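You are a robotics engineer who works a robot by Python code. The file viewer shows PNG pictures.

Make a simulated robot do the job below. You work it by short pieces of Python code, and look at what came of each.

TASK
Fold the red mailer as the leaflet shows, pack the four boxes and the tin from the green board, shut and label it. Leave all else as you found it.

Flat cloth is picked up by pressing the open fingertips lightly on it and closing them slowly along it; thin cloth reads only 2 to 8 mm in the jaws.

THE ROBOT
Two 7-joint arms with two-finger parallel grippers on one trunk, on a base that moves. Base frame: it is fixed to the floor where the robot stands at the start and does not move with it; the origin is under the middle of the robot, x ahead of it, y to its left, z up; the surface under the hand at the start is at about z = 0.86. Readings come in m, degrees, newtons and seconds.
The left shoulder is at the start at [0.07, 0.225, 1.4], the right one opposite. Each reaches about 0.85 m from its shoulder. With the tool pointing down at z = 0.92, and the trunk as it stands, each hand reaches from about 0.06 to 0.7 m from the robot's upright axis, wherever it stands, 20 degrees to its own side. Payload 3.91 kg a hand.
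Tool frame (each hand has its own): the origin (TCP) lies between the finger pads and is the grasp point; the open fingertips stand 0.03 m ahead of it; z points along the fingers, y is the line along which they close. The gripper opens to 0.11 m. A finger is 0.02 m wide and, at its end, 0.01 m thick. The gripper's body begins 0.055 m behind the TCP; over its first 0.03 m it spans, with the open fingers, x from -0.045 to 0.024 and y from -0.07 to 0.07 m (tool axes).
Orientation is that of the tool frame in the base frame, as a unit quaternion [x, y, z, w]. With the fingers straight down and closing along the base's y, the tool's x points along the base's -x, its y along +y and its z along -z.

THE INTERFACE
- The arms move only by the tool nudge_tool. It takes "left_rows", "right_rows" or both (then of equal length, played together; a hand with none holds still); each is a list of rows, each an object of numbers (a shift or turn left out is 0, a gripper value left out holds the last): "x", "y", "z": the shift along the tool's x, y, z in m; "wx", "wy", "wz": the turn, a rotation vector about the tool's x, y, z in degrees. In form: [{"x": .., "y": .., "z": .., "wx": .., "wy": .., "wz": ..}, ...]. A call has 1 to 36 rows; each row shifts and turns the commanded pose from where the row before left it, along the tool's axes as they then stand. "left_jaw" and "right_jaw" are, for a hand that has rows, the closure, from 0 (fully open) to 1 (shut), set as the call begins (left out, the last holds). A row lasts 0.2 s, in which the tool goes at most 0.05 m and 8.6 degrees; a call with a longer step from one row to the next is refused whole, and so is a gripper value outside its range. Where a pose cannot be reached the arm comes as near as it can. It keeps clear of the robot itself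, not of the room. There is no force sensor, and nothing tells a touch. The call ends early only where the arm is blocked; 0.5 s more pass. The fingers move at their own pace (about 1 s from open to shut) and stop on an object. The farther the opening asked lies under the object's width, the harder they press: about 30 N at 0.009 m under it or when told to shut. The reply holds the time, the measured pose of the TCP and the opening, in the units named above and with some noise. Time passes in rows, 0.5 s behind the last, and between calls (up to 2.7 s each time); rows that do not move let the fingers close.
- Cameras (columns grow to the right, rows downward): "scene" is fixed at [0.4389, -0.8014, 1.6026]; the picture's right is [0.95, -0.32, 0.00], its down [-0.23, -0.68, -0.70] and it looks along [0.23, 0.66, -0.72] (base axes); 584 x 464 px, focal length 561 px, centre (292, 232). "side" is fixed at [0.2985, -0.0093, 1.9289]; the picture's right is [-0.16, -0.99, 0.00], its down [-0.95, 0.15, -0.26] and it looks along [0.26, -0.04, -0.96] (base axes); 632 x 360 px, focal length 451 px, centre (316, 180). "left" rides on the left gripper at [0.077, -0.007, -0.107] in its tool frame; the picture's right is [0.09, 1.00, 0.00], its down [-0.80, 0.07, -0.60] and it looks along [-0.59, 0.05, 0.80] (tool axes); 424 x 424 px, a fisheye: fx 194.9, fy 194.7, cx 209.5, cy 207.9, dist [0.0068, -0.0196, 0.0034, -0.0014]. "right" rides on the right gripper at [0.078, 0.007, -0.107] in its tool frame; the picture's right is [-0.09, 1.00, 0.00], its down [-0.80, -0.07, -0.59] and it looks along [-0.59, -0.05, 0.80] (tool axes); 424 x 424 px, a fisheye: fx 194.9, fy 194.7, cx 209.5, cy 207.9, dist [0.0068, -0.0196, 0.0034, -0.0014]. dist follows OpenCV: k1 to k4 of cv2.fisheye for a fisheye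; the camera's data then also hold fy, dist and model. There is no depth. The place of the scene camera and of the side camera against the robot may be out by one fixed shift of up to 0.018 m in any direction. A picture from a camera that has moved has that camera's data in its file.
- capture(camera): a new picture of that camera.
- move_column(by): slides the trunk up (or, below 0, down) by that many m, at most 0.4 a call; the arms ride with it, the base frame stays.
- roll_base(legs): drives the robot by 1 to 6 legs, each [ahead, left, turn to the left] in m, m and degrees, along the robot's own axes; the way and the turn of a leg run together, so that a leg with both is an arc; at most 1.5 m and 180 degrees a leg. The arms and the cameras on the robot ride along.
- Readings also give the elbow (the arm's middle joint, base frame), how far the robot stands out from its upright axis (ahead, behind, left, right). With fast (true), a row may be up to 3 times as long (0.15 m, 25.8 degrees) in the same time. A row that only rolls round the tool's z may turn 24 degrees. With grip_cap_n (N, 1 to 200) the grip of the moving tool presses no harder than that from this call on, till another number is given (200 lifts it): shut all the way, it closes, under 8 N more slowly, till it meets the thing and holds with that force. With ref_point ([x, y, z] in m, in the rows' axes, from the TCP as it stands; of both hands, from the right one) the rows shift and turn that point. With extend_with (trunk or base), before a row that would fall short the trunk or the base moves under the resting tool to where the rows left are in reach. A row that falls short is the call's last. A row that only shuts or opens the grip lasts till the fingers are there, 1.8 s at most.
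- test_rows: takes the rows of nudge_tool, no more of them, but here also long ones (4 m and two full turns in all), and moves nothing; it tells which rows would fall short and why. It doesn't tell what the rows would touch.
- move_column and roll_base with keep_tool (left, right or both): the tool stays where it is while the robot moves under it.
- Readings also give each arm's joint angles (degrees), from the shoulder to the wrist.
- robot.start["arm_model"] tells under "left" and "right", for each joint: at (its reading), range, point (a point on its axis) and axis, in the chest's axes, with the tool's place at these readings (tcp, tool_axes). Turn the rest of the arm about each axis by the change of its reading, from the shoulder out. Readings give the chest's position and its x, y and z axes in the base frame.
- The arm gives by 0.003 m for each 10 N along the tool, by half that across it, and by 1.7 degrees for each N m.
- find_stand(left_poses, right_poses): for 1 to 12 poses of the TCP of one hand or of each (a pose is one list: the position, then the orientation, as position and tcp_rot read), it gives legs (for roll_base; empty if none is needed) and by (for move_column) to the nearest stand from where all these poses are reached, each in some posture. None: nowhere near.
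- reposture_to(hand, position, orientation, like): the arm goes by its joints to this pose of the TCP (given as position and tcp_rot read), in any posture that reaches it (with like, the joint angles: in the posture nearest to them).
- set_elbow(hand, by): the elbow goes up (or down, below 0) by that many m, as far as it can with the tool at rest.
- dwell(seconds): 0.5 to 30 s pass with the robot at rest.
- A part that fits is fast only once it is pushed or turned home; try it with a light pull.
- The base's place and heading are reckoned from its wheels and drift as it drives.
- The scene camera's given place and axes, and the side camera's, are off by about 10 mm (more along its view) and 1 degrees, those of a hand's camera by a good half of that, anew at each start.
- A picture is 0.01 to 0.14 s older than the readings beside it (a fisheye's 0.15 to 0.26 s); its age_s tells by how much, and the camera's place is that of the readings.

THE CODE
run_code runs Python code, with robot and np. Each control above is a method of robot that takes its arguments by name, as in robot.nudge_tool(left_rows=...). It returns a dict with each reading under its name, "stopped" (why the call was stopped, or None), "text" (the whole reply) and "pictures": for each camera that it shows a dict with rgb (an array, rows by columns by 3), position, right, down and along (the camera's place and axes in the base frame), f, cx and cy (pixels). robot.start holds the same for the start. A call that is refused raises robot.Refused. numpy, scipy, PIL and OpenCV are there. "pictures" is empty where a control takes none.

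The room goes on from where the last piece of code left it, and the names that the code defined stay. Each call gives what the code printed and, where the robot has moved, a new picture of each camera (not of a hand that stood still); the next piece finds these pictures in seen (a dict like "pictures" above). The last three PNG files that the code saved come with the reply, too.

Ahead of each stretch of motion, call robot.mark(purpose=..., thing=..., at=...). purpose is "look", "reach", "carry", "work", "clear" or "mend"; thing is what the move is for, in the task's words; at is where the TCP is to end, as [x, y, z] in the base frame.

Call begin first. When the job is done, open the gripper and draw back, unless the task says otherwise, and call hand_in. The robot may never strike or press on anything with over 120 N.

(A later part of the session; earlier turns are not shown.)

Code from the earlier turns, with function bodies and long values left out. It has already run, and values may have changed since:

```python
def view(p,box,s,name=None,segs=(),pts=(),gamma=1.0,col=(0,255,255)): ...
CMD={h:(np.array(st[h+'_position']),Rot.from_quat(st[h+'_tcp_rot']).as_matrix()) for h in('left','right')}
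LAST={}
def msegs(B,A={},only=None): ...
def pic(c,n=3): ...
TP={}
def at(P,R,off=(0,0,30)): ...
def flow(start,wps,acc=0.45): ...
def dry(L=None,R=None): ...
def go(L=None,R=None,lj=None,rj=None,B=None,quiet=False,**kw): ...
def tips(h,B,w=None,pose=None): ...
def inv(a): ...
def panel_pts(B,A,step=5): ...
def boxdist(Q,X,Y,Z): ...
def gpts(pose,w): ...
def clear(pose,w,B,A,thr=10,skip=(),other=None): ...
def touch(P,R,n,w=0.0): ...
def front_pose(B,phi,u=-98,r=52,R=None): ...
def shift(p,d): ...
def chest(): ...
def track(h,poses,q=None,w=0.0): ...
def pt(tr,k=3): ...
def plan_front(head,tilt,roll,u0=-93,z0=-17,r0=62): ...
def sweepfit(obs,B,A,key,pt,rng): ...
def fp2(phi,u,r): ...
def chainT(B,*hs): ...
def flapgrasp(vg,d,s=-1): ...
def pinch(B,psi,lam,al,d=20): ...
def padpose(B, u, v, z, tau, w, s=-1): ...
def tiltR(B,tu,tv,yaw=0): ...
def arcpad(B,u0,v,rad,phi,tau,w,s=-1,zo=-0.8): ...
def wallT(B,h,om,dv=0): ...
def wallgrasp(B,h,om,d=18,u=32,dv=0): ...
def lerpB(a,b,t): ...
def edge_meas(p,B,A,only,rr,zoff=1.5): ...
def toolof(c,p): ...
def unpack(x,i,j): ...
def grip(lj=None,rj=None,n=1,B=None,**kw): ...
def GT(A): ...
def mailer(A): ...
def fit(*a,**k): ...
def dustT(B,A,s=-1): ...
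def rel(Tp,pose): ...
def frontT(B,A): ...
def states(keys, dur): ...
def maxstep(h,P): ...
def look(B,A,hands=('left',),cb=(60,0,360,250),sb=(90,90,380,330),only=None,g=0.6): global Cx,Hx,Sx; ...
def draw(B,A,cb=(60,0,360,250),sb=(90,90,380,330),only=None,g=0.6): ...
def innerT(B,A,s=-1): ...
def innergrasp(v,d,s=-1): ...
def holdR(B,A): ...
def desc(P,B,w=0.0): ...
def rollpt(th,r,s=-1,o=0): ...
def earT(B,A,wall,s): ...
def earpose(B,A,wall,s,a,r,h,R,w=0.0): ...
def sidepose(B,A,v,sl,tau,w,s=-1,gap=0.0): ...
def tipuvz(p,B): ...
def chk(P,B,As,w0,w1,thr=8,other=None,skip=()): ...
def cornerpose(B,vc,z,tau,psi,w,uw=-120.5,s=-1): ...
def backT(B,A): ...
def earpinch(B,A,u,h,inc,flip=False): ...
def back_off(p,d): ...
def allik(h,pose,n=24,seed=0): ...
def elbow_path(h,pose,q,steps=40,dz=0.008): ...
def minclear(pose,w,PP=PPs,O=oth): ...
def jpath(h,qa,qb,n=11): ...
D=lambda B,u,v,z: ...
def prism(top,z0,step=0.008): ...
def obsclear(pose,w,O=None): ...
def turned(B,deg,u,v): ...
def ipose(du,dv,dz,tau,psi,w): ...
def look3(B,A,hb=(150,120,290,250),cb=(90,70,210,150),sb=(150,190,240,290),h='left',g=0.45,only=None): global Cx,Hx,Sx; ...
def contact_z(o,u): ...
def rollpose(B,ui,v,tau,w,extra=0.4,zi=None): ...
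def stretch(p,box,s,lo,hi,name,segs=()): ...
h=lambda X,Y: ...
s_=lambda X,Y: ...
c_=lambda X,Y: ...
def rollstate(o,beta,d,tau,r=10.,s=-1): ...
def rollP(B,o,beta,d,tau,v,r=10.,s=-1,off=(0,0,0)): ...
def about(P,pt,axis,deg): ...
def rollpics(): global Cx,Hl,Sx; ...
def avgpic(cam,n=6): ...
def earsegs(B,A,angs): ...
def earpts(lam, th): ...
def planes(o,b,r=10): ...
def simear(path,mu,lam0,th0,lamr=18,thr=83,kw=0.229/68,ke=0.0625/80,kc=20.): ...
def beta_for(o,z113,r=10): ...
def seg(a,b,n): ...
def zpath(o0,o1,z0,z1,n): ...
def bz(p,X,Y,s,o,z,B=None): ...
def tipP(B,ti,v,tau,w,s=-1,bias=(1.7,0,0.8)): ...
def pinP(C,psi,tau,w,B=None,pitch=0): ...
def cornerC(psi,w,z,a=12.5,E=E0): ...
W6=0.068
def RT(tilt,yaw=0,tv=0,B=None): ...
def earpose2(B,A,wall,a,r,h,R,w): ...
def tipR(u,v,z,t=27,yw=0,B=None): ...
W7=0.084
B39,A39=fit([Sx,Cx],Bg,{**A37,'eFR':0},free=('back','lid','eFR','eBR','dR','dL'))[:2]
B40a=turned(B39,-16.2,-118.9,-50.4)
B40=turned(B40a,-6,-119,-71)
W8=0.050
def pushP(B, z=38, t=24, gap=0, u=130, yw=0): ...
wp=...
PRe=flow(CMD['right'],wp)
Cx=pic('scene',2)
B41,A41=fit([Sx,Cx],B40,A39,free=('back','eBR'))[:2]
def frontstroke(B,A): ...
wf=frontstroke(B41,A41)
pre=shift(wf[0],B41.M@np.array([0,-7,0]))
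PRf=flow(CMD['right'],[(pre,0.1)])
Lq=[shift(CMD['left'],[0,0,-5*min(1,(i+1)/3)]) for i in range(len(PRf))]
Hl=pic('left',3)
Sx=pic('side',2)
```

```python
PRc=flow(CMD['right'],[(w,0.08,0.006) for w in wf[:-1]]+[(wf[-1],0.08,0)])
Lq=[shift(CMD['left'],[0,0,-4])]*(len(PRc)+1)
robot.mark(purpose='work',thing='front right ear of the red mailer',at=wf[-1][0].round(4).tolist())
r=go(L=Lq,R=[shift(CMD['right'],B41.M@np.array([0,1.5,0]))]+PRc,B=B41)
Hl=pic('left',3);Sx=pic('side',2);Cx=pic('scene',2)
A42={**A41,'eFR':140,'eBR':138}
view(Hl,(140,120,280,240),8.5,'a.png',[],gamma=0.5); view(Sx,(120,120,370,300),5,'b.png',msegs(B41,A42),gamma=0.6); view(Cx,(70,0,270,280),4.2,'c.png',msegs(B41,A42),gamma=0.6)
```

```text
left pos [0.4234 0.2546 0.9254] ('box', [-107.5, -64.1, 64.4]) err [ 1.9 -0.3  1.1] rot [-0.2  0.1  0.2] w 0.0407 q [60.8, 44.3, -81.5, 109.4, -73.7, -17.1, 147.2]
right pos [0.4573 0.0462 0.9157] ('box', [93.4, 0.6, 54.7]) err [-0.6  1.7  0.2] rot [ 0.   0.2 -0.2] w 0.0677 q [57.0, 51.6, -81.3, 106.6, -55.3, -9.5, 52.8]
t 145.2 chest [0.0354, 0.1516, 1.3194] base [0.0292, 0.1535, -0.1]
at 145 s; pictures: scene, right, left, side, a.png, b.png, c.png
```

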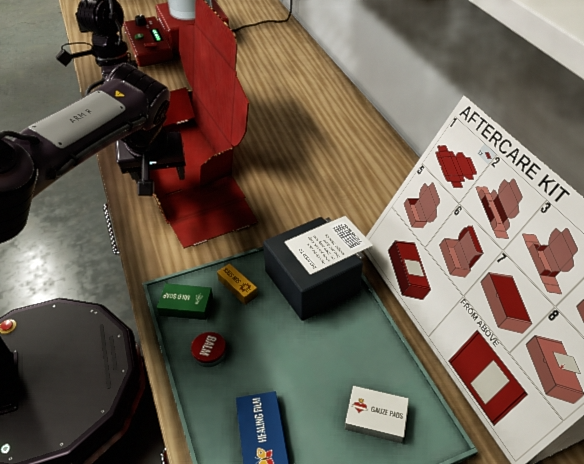

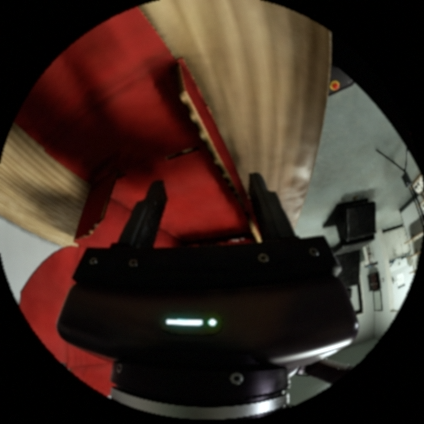

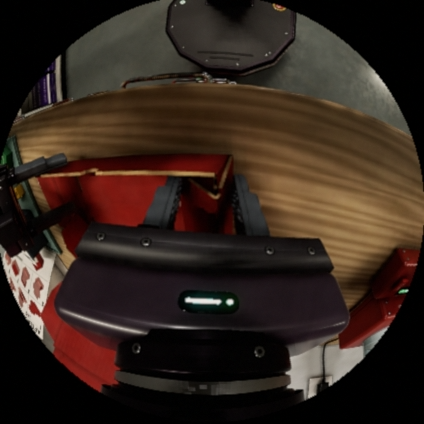

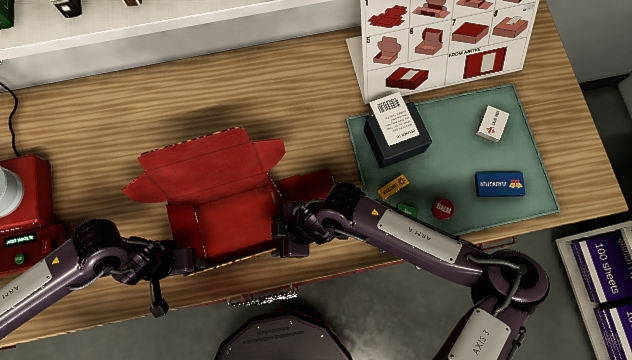

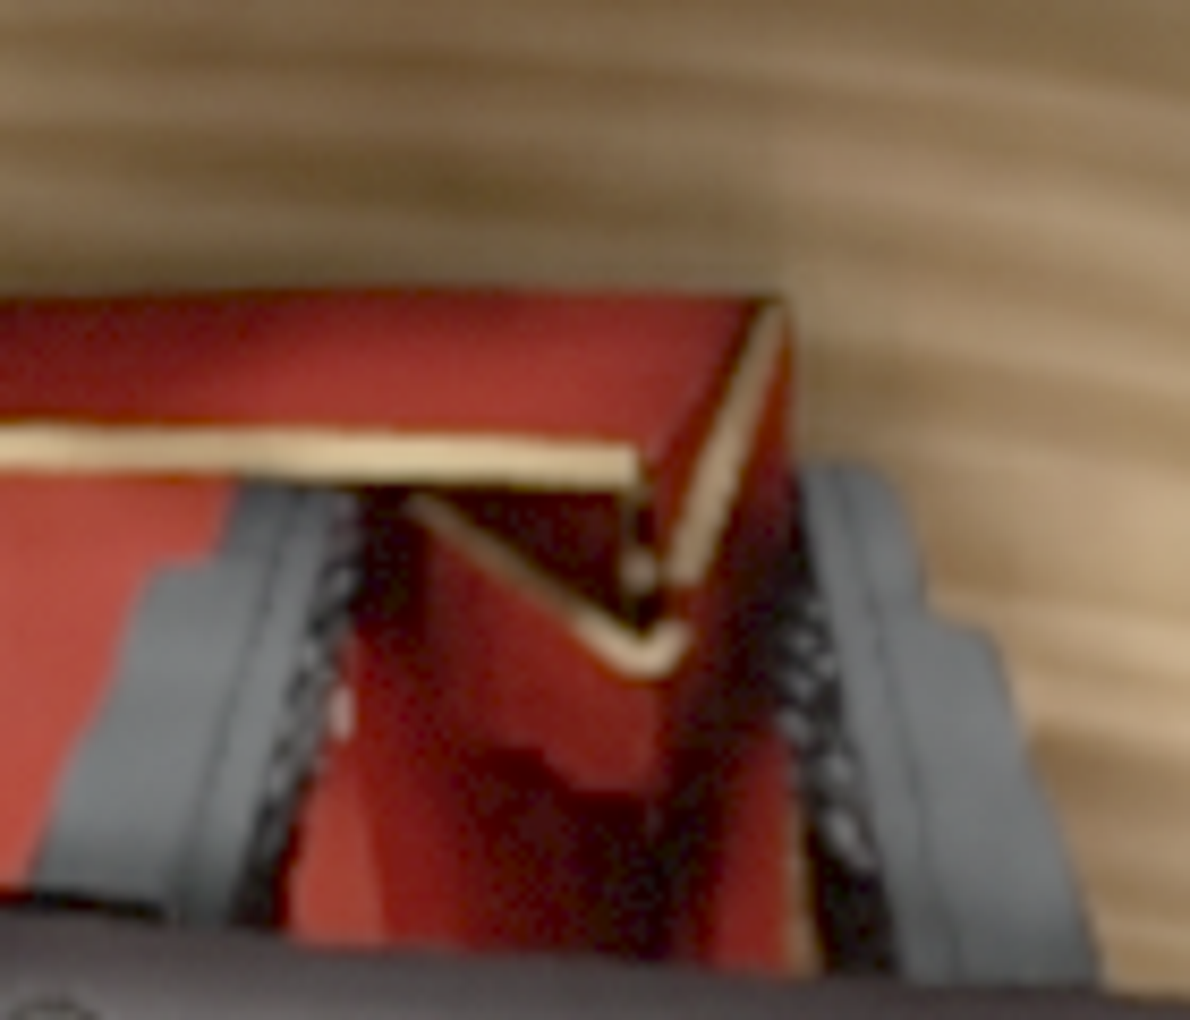

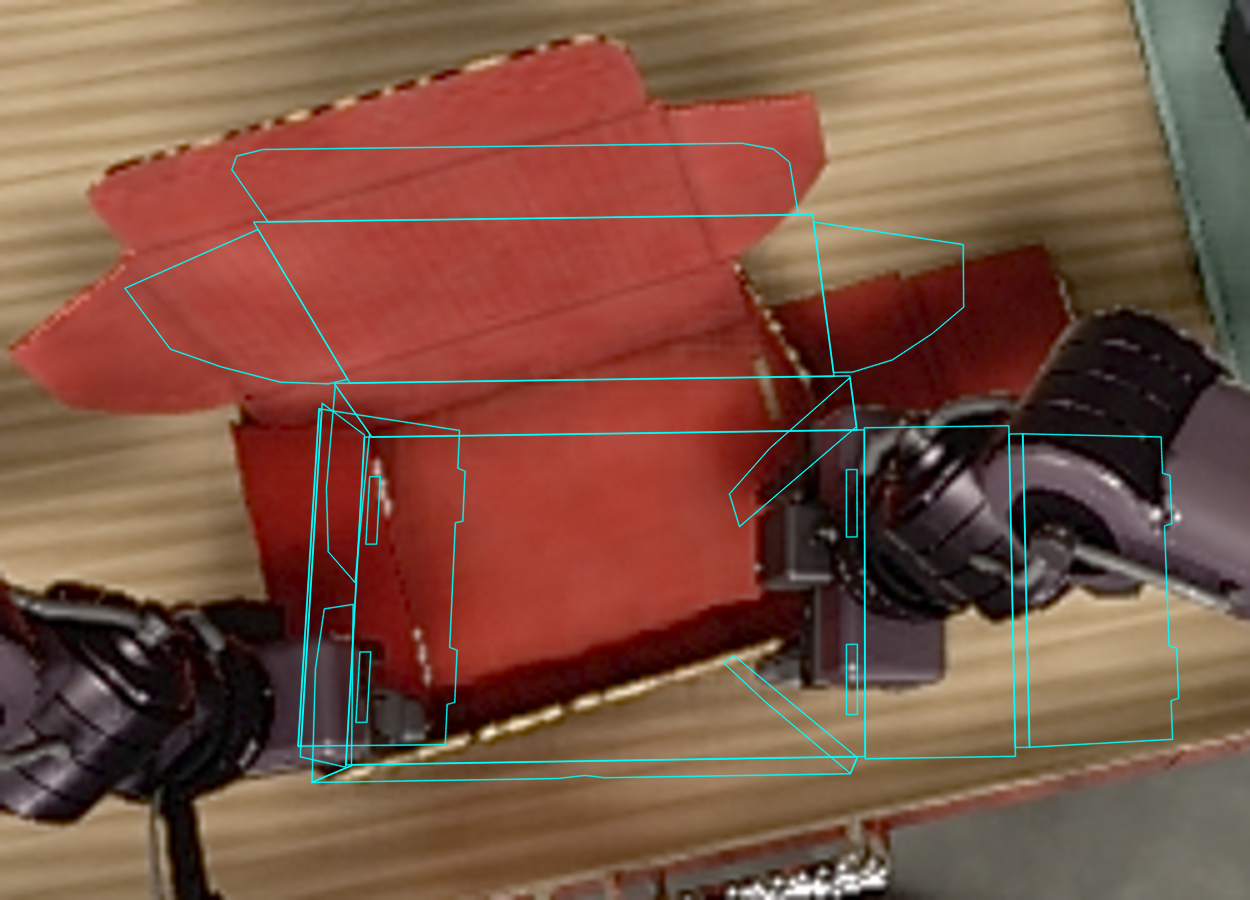

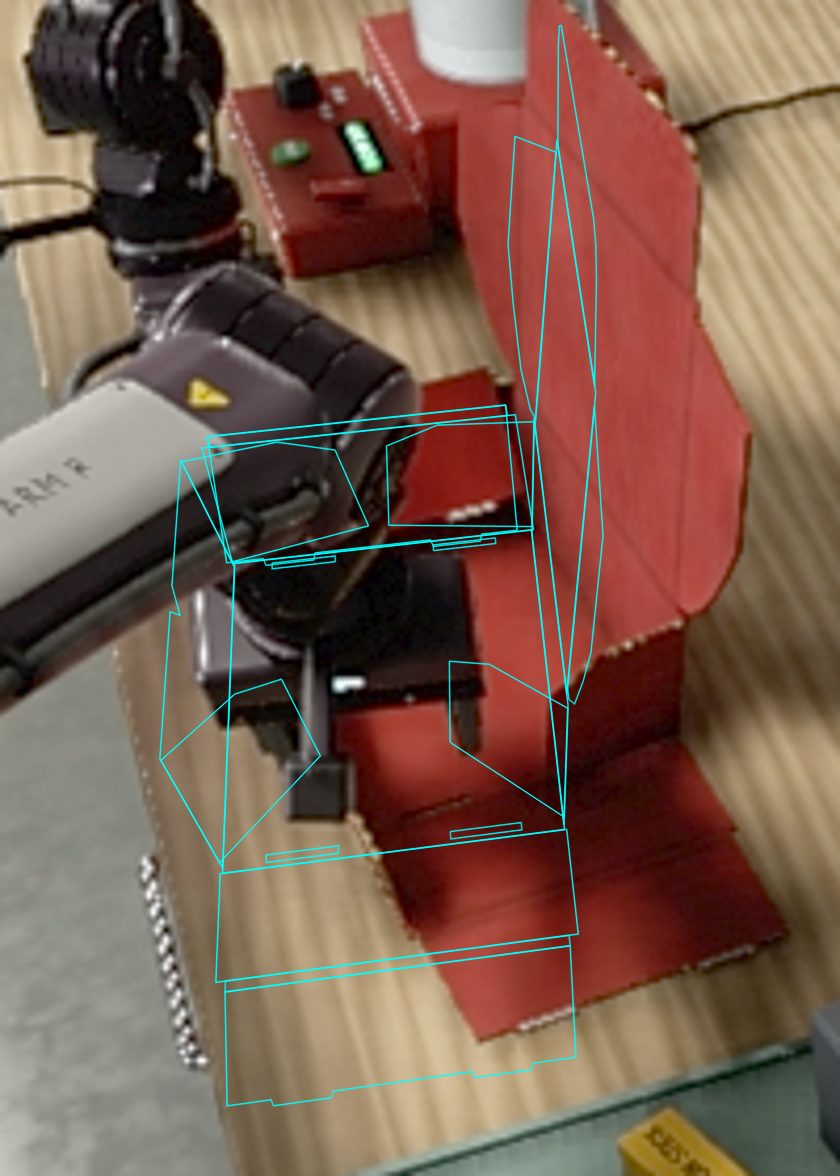

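```python
Bg=turned(B41,15,-110,-62)
B43,A43=fit([Sx,Cx],Bg,{**A41,'eFR':5},free=('back','lid','eBR','eFR'))[:2]
print(tips('left',B43).round(1)[[2,3,4,5]]); print(tips('right',B43).round(1)[[2,3,4,5]])
o=(140,120);s=8.5
for n,X,Y,z in(('outer foot',772,303,0),('outer top',680,583,68.5),('crease2',650,660,74.3),('front top left',638,468,66.5),('front top mid',0,447,66.5),('front foot',745,298,-1),('front foot mid',0,298,-1)):
    print(n,bz(Hl,X,Y,s,o,z,B43))
sg=[]
for il in(115,125,135): sg+=msegs(B43,{**A43,'oL':90,'rL':15,'iL':il-5},['iL'])
view(Cx,(140,80,215,140),14,'a.png',sg,gamma=0.6); view(Sx,(160,190,230,280),11,'b.png',sg,gamma=0.6)
Hr=pic('right',2); view(Hr,(60,30,300,270),4.5,'c.png',msegs(B43,A43,['eFR','front','eBR','base','oR']),gamma=0.5)
```

```text
fit [502.7  157.54   7.52] {'back': np.float64(83.2), 'lid': np.float64(-2.7), 'eBR': np.float64(75.8), 'eFR': np.float64(0.4)} n [242, 189] med 0.69
[[ -79.   -60.3   39.5]
 [ -82.2  -80.1   39.5]
 [-118.3  -54.1   30.7]
 [-121.5  -73.8   30.8]]
[[ 92.6 -20.8  32.2]
 [109.8 -25.9  23.4]
 [ 73.6 -85.8  32.1]
 [ 90.8 -90.8  23.3]]
outer foot [-116.3  -78.4    0. ]
outer top [-117.3  -80.1   68.5]
crease2 [-115.9  -76.6   74.3]
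front top left [-114.1  -88.8   66.5]
front top mid [-58.4 -89.6  66.5]
front foot [-113.1  -78.5   -1. ]
front foot mid [-15.7 -79.4  -1. ]
at 145 s; pictures: a.png, b.png, c.png
```

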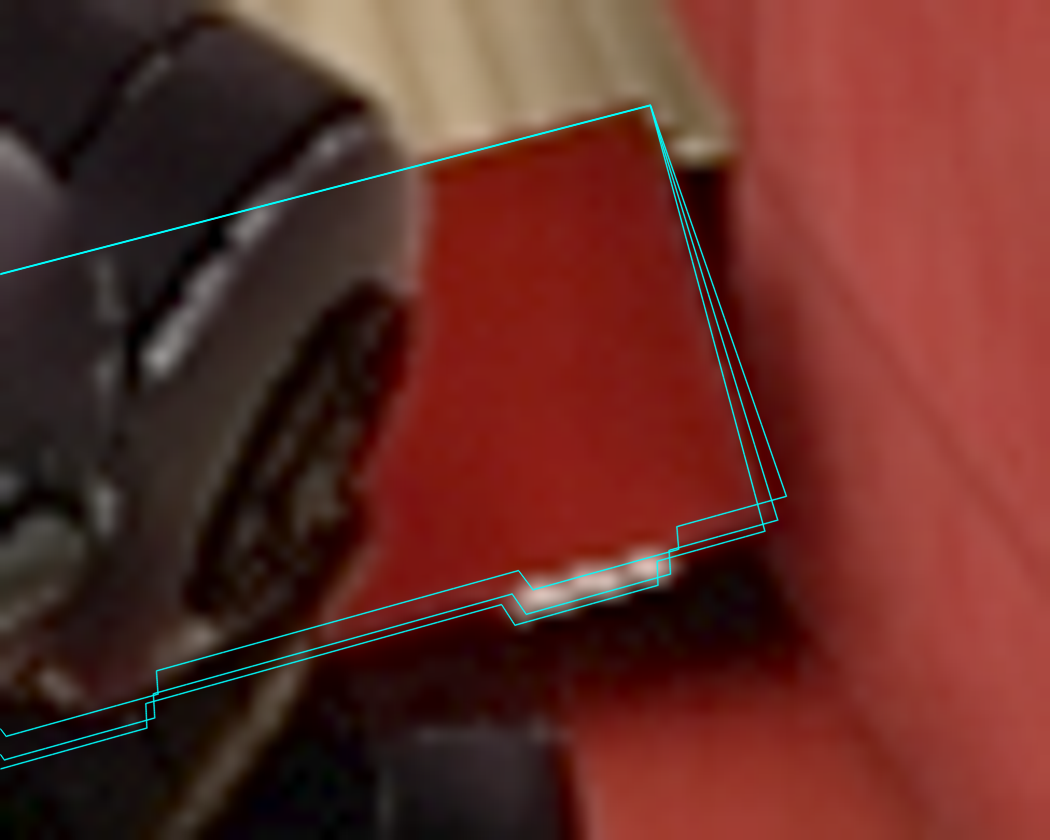

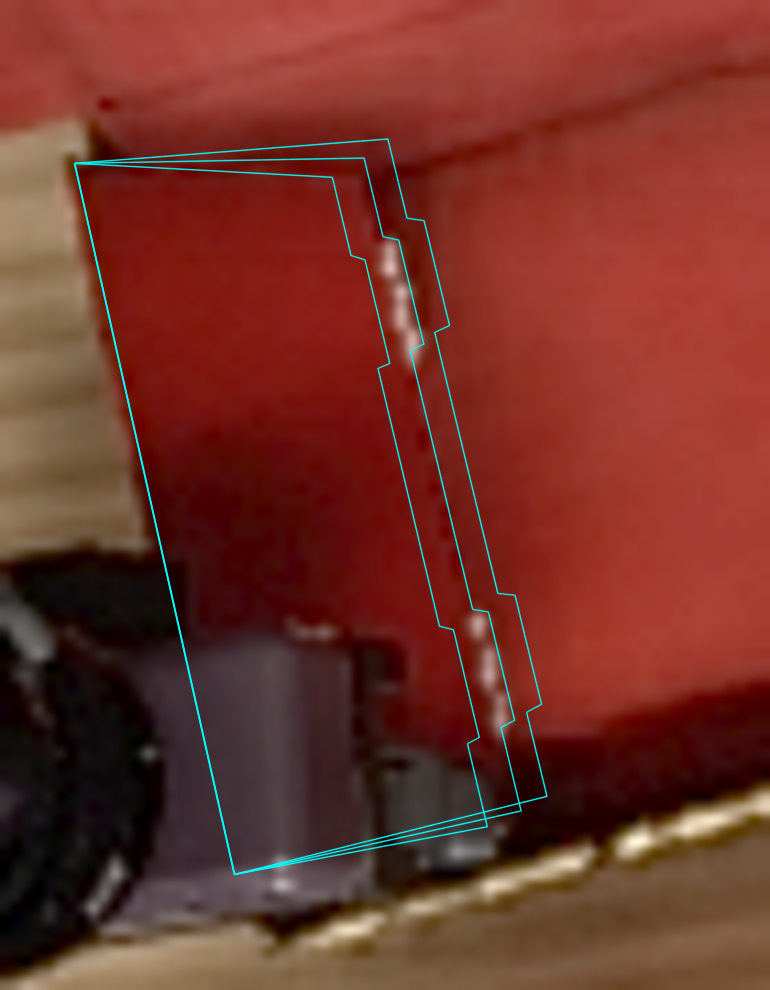

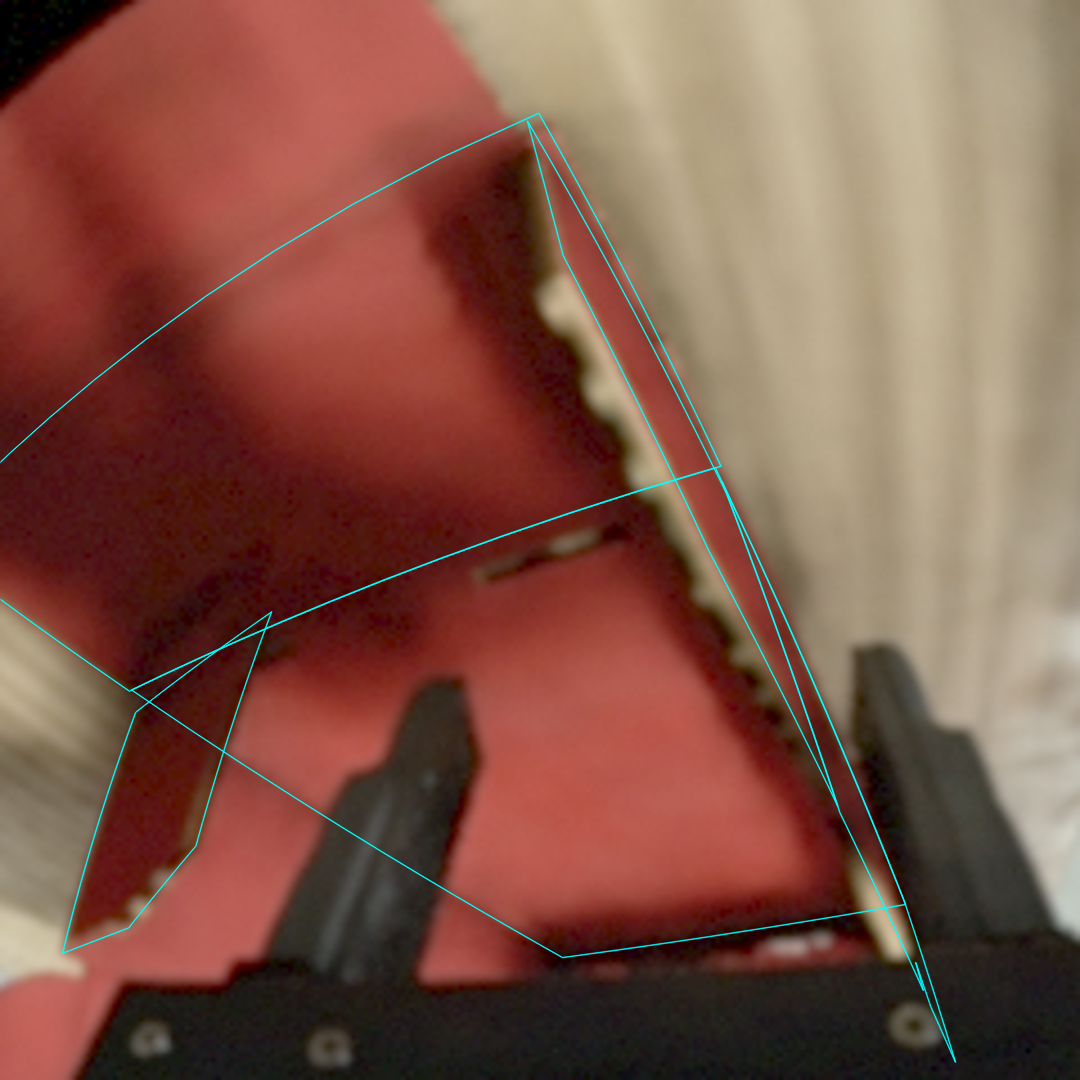

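```python
B44=turned(B43,-9.3,-118.3,-54.1); print(B44.o,B44.ang)
A44={**A43,'front':88,'oL':89.5,'rL':15,'iL':121,'eFR':0}
def frontpinch(B,lean,u,h,t):
    P=at(B.p(u,-76,h),RT(t,0,B=B)); return about(P,B.p(0,-76,0),B.u,lean)
G1=frontpinch(B44,2.5,88,28,26)
print(tips('right',B44,0.003,G1).round(1)[[2,3,4,5]], tips('left',B44).round(1)[[2,3,4,5]], clear(G1,0.003,B44,A44,10,other=(CMD['left'],0.04)))
PRg=flow(CMD['right'],[(G1,0.13)])
print(len(PRg),[B44.inv(p[0]).round(0).tolist() for p in [CMD['right']]+PRg]); pt(track('right',PRg),2); print(dry(R=PRg))
```

```text
[0.4839827  0.14781903 0.861     ] -1.7779526274689363
[[ 79.  -75.9  32.4]
 [ 97.  -75.5  23.7]
 [ 79.  -78.9  32.3]
 [ 97.  -78.5  23.5]] [[ -78.5  -53.9   39.5]
 [ -78.5  -73.9   39.5]
 [-118.3  -54.1   30.7]
 [-118.2  -74.1   30.8]] {'tip/front': 1.1, 'fing/front': 0.9, 'tip/eFR': 8.1, 'fing/eFR': 0.9}
3 [[103.0, -25.0, 54.0], [102.0, -41.0, 55.0], [102.0, -65.0, 55.0], [101.0, -78.0, 55.0]]
   [56, 52, -82, 109, -55, -10, 52] 0.0 0.0
   [55, 56, -83, 116, -53, -13, 48] 0.0 0.0
   [55, 56, -83, 116, -53, -13, 48] 0.0 0.0
every row is in reach
at 145 s; pictures: scene, side
```

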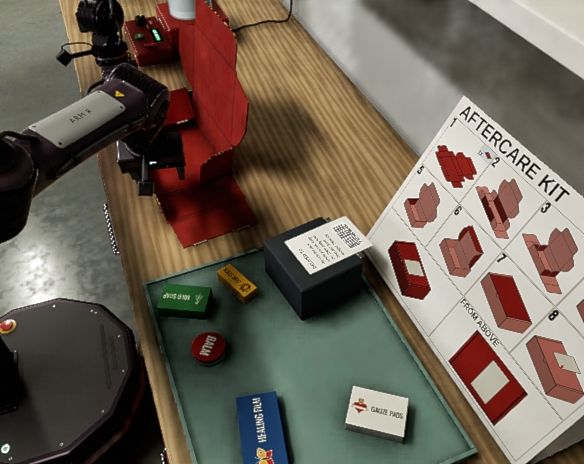

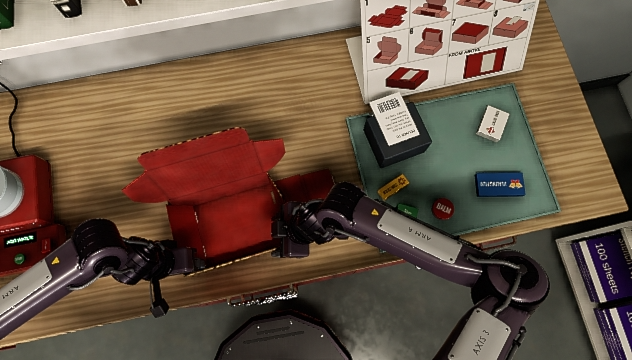

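```python
robot.mark(purpose='mend',thing='front wall of the red mailer',at=G1[0].round(4).tolist())
r=go(R=PRg+[G1],rj=1.0,B=B44,grip_cap_n=200)
Hl=pic('left',3);Sx=pic('side',2);Cx=pic('scene',2)
B45,A45=fit([Sx,Cx],B44,A44,free=('back',))[:2]
view(Hl,(140,120,280,240),8.5,'a.png',[],gamma=0.5); view(Sx,(120,120,370,300),5,'b.png',msegs(B45,A45),gamma=0.6); view(Cx,(70,0,270,280),4.2,'c.png',msegs(B45,A45),gamma=0.6)
print(tips('left',B45).round(1)[[2,3,4,5]]); print(tips('right',B45).round(1)[[2,3,4,5]])
```

```text
left pos [0.4231 0.2543 0.9255] ('box', [-104.5, -64.1, 64.5]) err [ 2.2 -0.7  1.2] rot [-0.2 -0.3 -0. ] w 0.0392 q [60.6, 44.2, -81.6, 109.1, -73.2, -16.9, 146.6]
right pos [0.4031 0.0487 0.9177] ('box', [101.6, -77.8, 56.7]) err [0.5 0.6 1.8] rot [0.4 0.  0. ] w 0.0025 q [55.4, 56.5, -84.4, 116.4, -52.3, -13.5, 48.2]
t 146.5 chest [0.036, 0.1503, 1.3209] base [0.0292, 0.1534, -0.1]
fit [486.91 145.87  -1.88] {'back': np.float64(83.0)} n [217, 225] med 0.76
[[ -80.5  -57.4   39.6]
 [ -80.5  -77.4   39.7]
 [-118.7  -57.5   30.9]
 [-118.7  -77.5   31. ]]
[[ 77.7 -78.2  34.2]
 [ 95.7 -77.7  25.5]
 [ 77.7 -80.7  34.1]
 [ 95.7 -80.2  25.3]]
at 147 s; pictures: scene, right, side, a.png, b.png, c.png
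```

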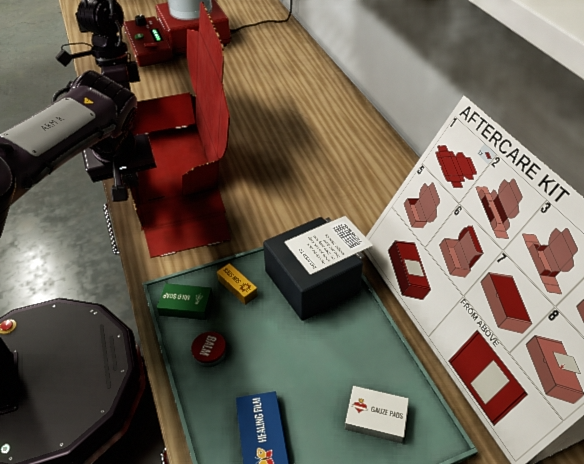

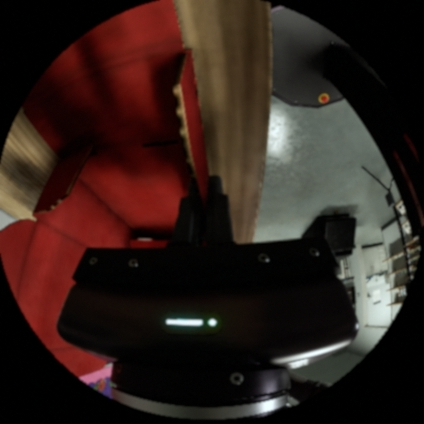

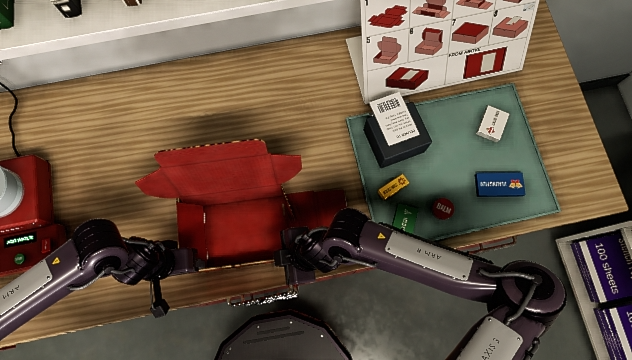

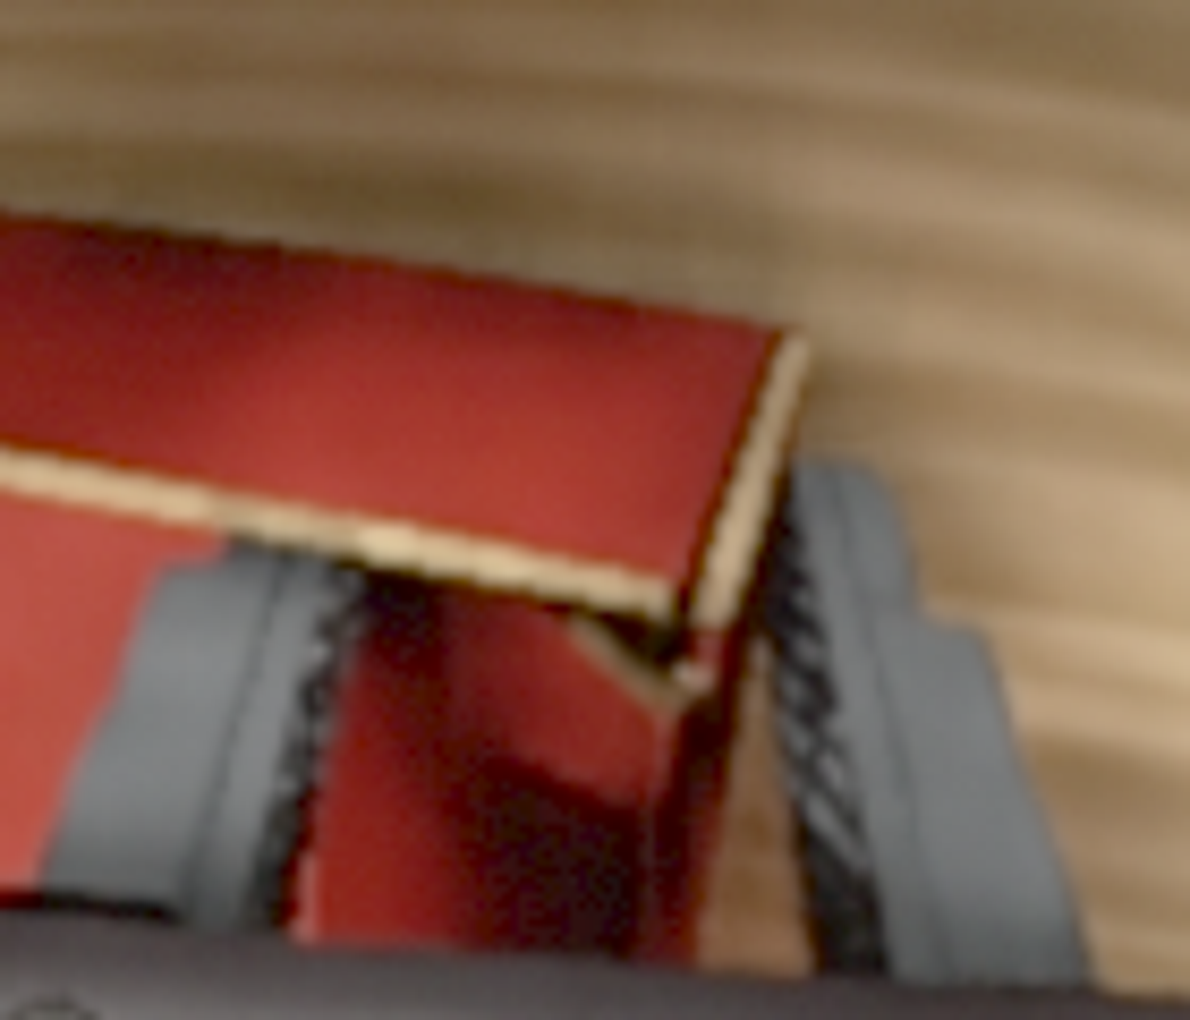

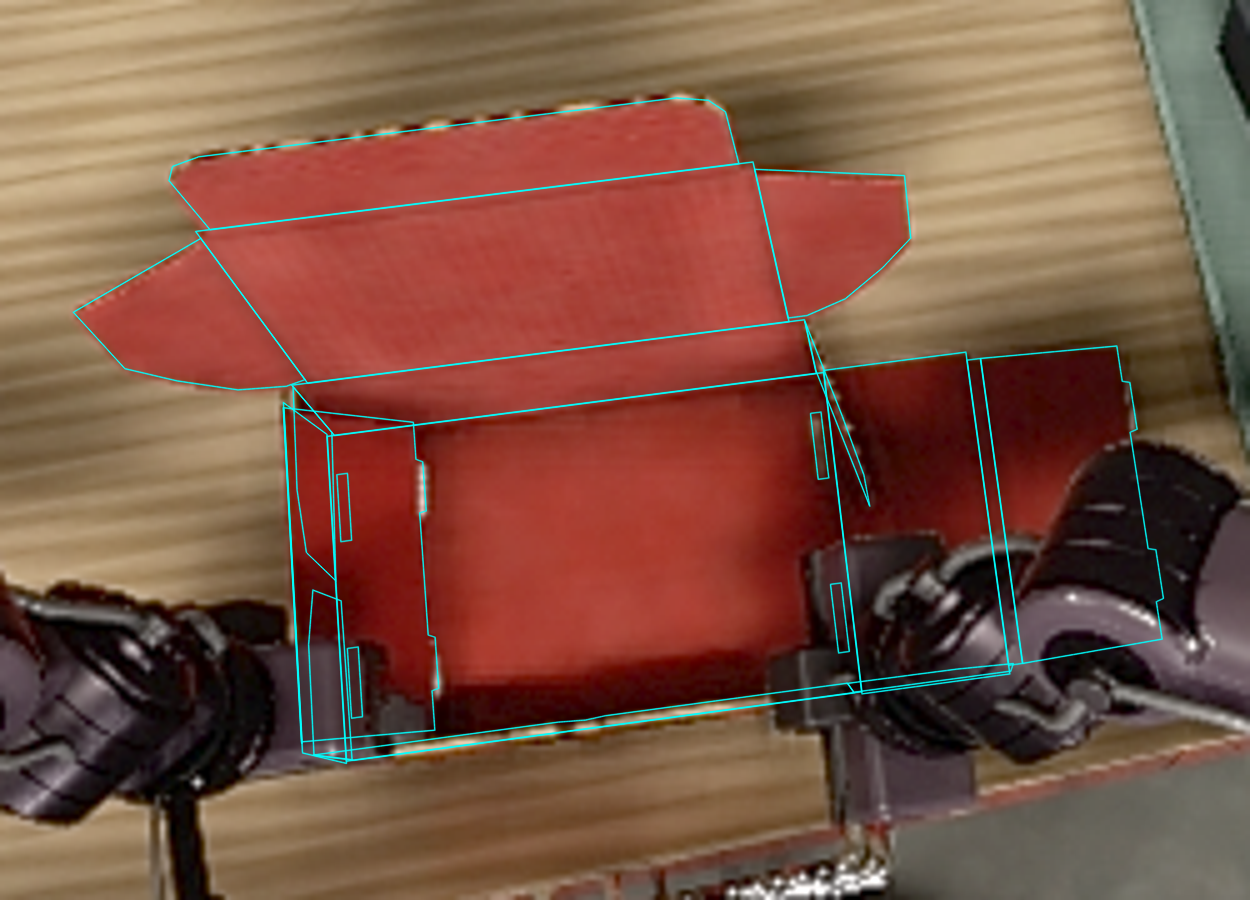

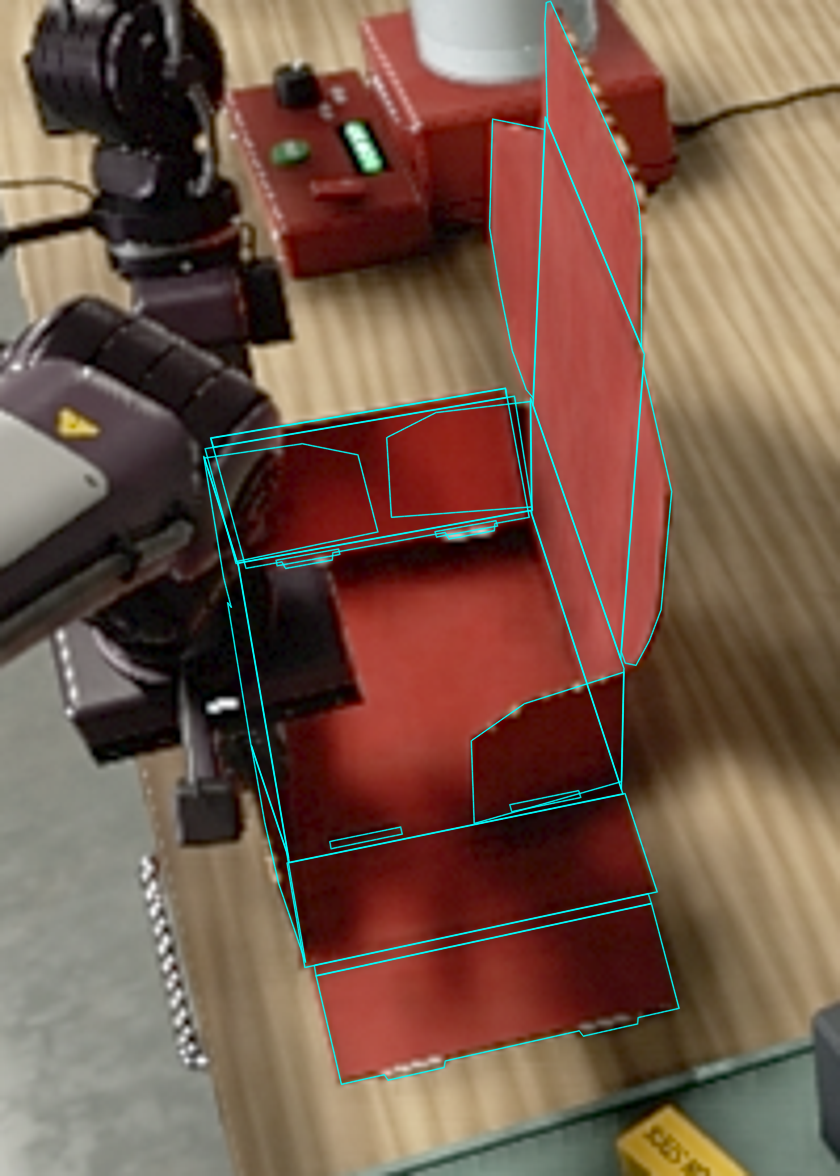

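```python
o=(140,120);s=8.5
for n,X,Y,z in(('outer foot',797,335,0),('outer top',708,630,68.5),('crease2',680,697,74.3),('front top left',675,602,67),('front top mid',0,462,67),('front foot',768,328,-1),('front foot mid',0,210,-1),('outer tip',793,462,31)):
    print(n,bz(Hl,X,Y,s,o,z,B45))
def fsegs(h,B,w=None):
    p,R=TP[h]; w=(w if w is not None else LAST['r'][h+'_gripper_width'])*500; sg=[]
    for y in(-w,w):
        Q=[p+R@np.array(q)/1000 for q in((10,y,-30),(10,y,30),(-10,y,30))]; sg+=[(Q[0],Q[1]),(Q[1],Q[2])]
    return sg
view(Hl,(150,150,260,230),11,'a.png',fsegs('left',B45),gamma=0.5)
```

```text
outer foot [-116.9  -77.9    0. ]
outer top [-117.3  -79.3   68.5]
crease2 [-116.5  -76.5   74.3]
front top left [-114.3  -80.3   67. ]
front top mid [-54.9 -81.5  67. ]
front foot [-113.4  -77.7   -1. ]
front foot mid [-14.3 -78.3  -1. ]
outer tip [-120.1  -76.8   31. ]
at 147 s; pictures: a.png
```

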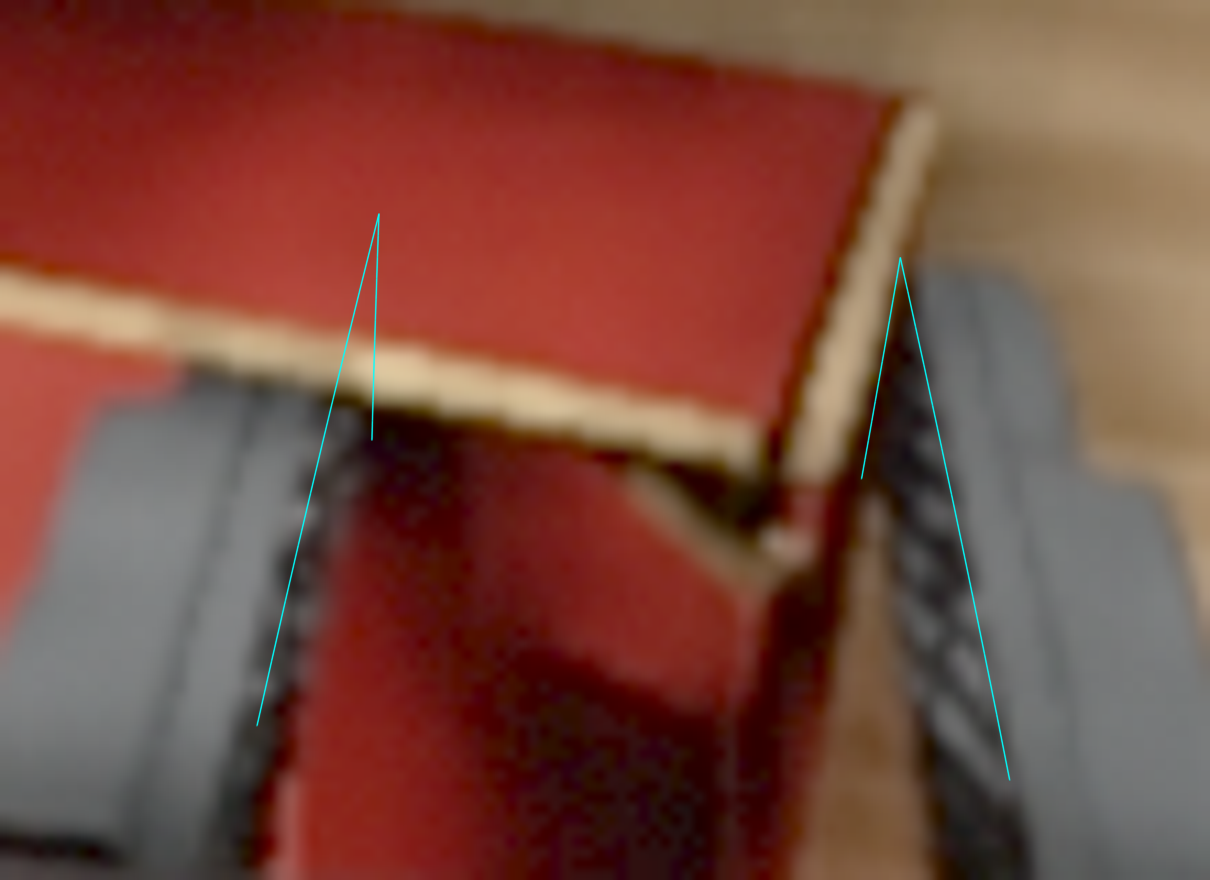

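```python
from scipy.optimize import brentq
def r_for(beta,zt=67.5):
    b=np.radians(beta); f=lambda r:(68.5+6.5*np.cos(r)-zt)*np.cos(b)-(5-6.5*np.sin(r))*np.sin(b)-1.5
    try: return max(15,np.degrees(brentq(f,0,np.pi/2)))
    except: return 15 if f(0.26)>0 else 80
def st(beta,tau,d=49): return rollstate(90,beta,d,tau,r_for(beta))
for b,t in((46.5,12.5),(52,11.5),(58,10),(63,8.5),(68,7),(75,5),(82,2.5),(88,0.5),(90,0)):
    s_=st(b,t); print(b,round(r_for(b)),s_[0].round(1),round(s_[1],1))
def sqP(b,t,dv=0,off=(0,0,0),d=49): return rollP(B44,90,b,d,t,-63.5+dv,r=r_for(b),off=off)
OFF=B44.inv(CMD['left'][0])-B44.inv(sqP(46.5,12.5)[0]); print(OFF)
L=[sqP(b,t,dv,OFF) for b,t,dv in((50,11.8,0.4),(55,10.7,0.8),(60,9.4,1.2),(65,8,1.5),(68,7,1.5))]
L2=[sqP(b,t,1.5,OFF) for b,t in((75,5),(82,2.5),(88,0.5),(90,0))]
pt(track('left',L+L2),2); print(dry(L=L+L2+[shift(L2[-1],[0,0,-12])]))
```

```text
46.5 15 [-81.5  40.3] 38.9
52 15 [-85.   37.1] 35.2
58 21 [-88.4  33.8] 31.6
63 31 [-91.1  31.1] 28.7
68 40 [-94.   28.6] 25.7
75 54 [-98.6  25.4] 21.0
82 68 [-103.7   22.6] 15.9
88 82 [-108.4   20.5] 11.1
90 90 [-110.    19.5] 9.5
[ 0.30286062  0.10528395 -2.01916462]
   [61, 44, -82, 108, -73, -17, 146] 0.0 0.0
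   [61, 42, -83, 107, -75, -19, 147] 0.0 0.0
   [62, 41, -84, 106, -77, -20, 149] 0.0 0.0
   [63, 37, -86, 104, -80, -22, 152] 0.0 0.0
   [64, 36, -87, 103, -82, -23, 153] 0.0 0.0
   [64, 36, -87, 103, -82, -23, 153] 0.0 0.0
every row is in reach
at 147 s; pictures: scene, side
```

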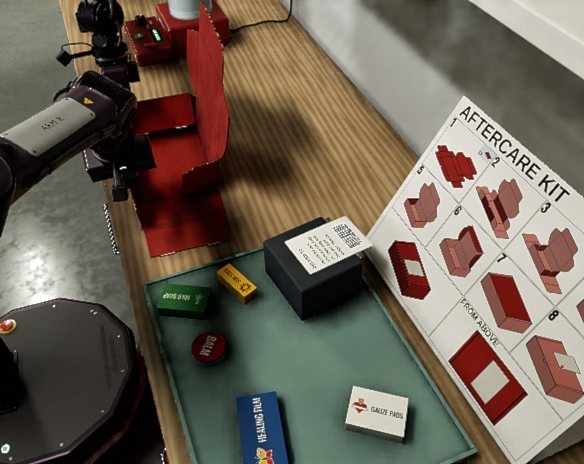

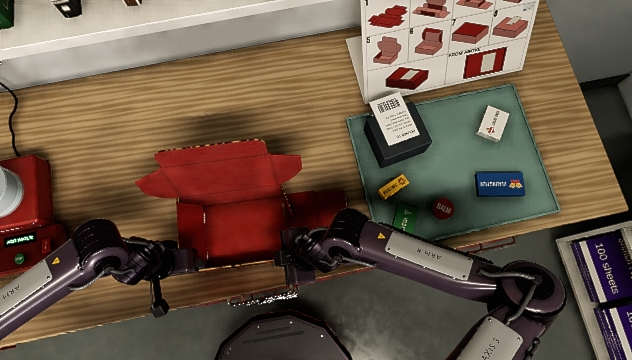

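```python
robot.mark(purpose='work',thing="the mailer's left inner wall",at=L[-1][0].round(4).tolist())
r=go(L=L,lj=1-0.023/0.11,B=B44,grip_cap_n=200)
Hl=pic('left',3);Sx=pic('side',2);Cx=pic('scene',2)
B46,A46=fit([Sx,Cx],B45,{**A45,'iL':120,'rL':40,'oL':90},free=('back',))[:2]
view(Hl,(140,130,280,250),8.5,'a.png',[],gamma=0.5); view(Sx,(150,170,270,290),8,'b.png',msegs(B46,A46),gamma=0.6); view(Cx,(105,70,215,160),10,'c.png',[],gamma=0.5)
print(tips('left',B46).round(1)[[2,3,4,5]])
```

```text
left pos [0.4242 0.2576 0.9187] ('box', [-107.9, -63.1, 57.7]) err [ 2.3 -1.2  3. ] rot [-0.1 -0.3 -0.1] w 0.0247 q [66.2, 40.7, -88.5, 107.5, -74.7, -17.9, 150.9]
right pos [0.4028 0.0486 0.9178] ('box', [101.7, -78.0, 56.8]) err [0.5 0.4 1.9] rot [ 0.4  0.  -0. ] w 0.0025 q [55.3, 56.3, -84.5, 116.1, -52.2, -13.5, 48.1]
t 148.1 chest [0.0345, 0.1514, 1.3224] base [0.0292, 0.1535, -0.1]
fit [486.5  145.61  -1.87] {'back': np.float64(84.2)} n [211, 212] med 0.76
[[ -93.8  -56.    29.5]
 [ -93.8  -76.    29.6]
 [-118.3  -56.    26.4]
 [-118.3  -76.    26.4]]
at 149 s; pictures: scene, left, side, a.png, b.png, c.png
```

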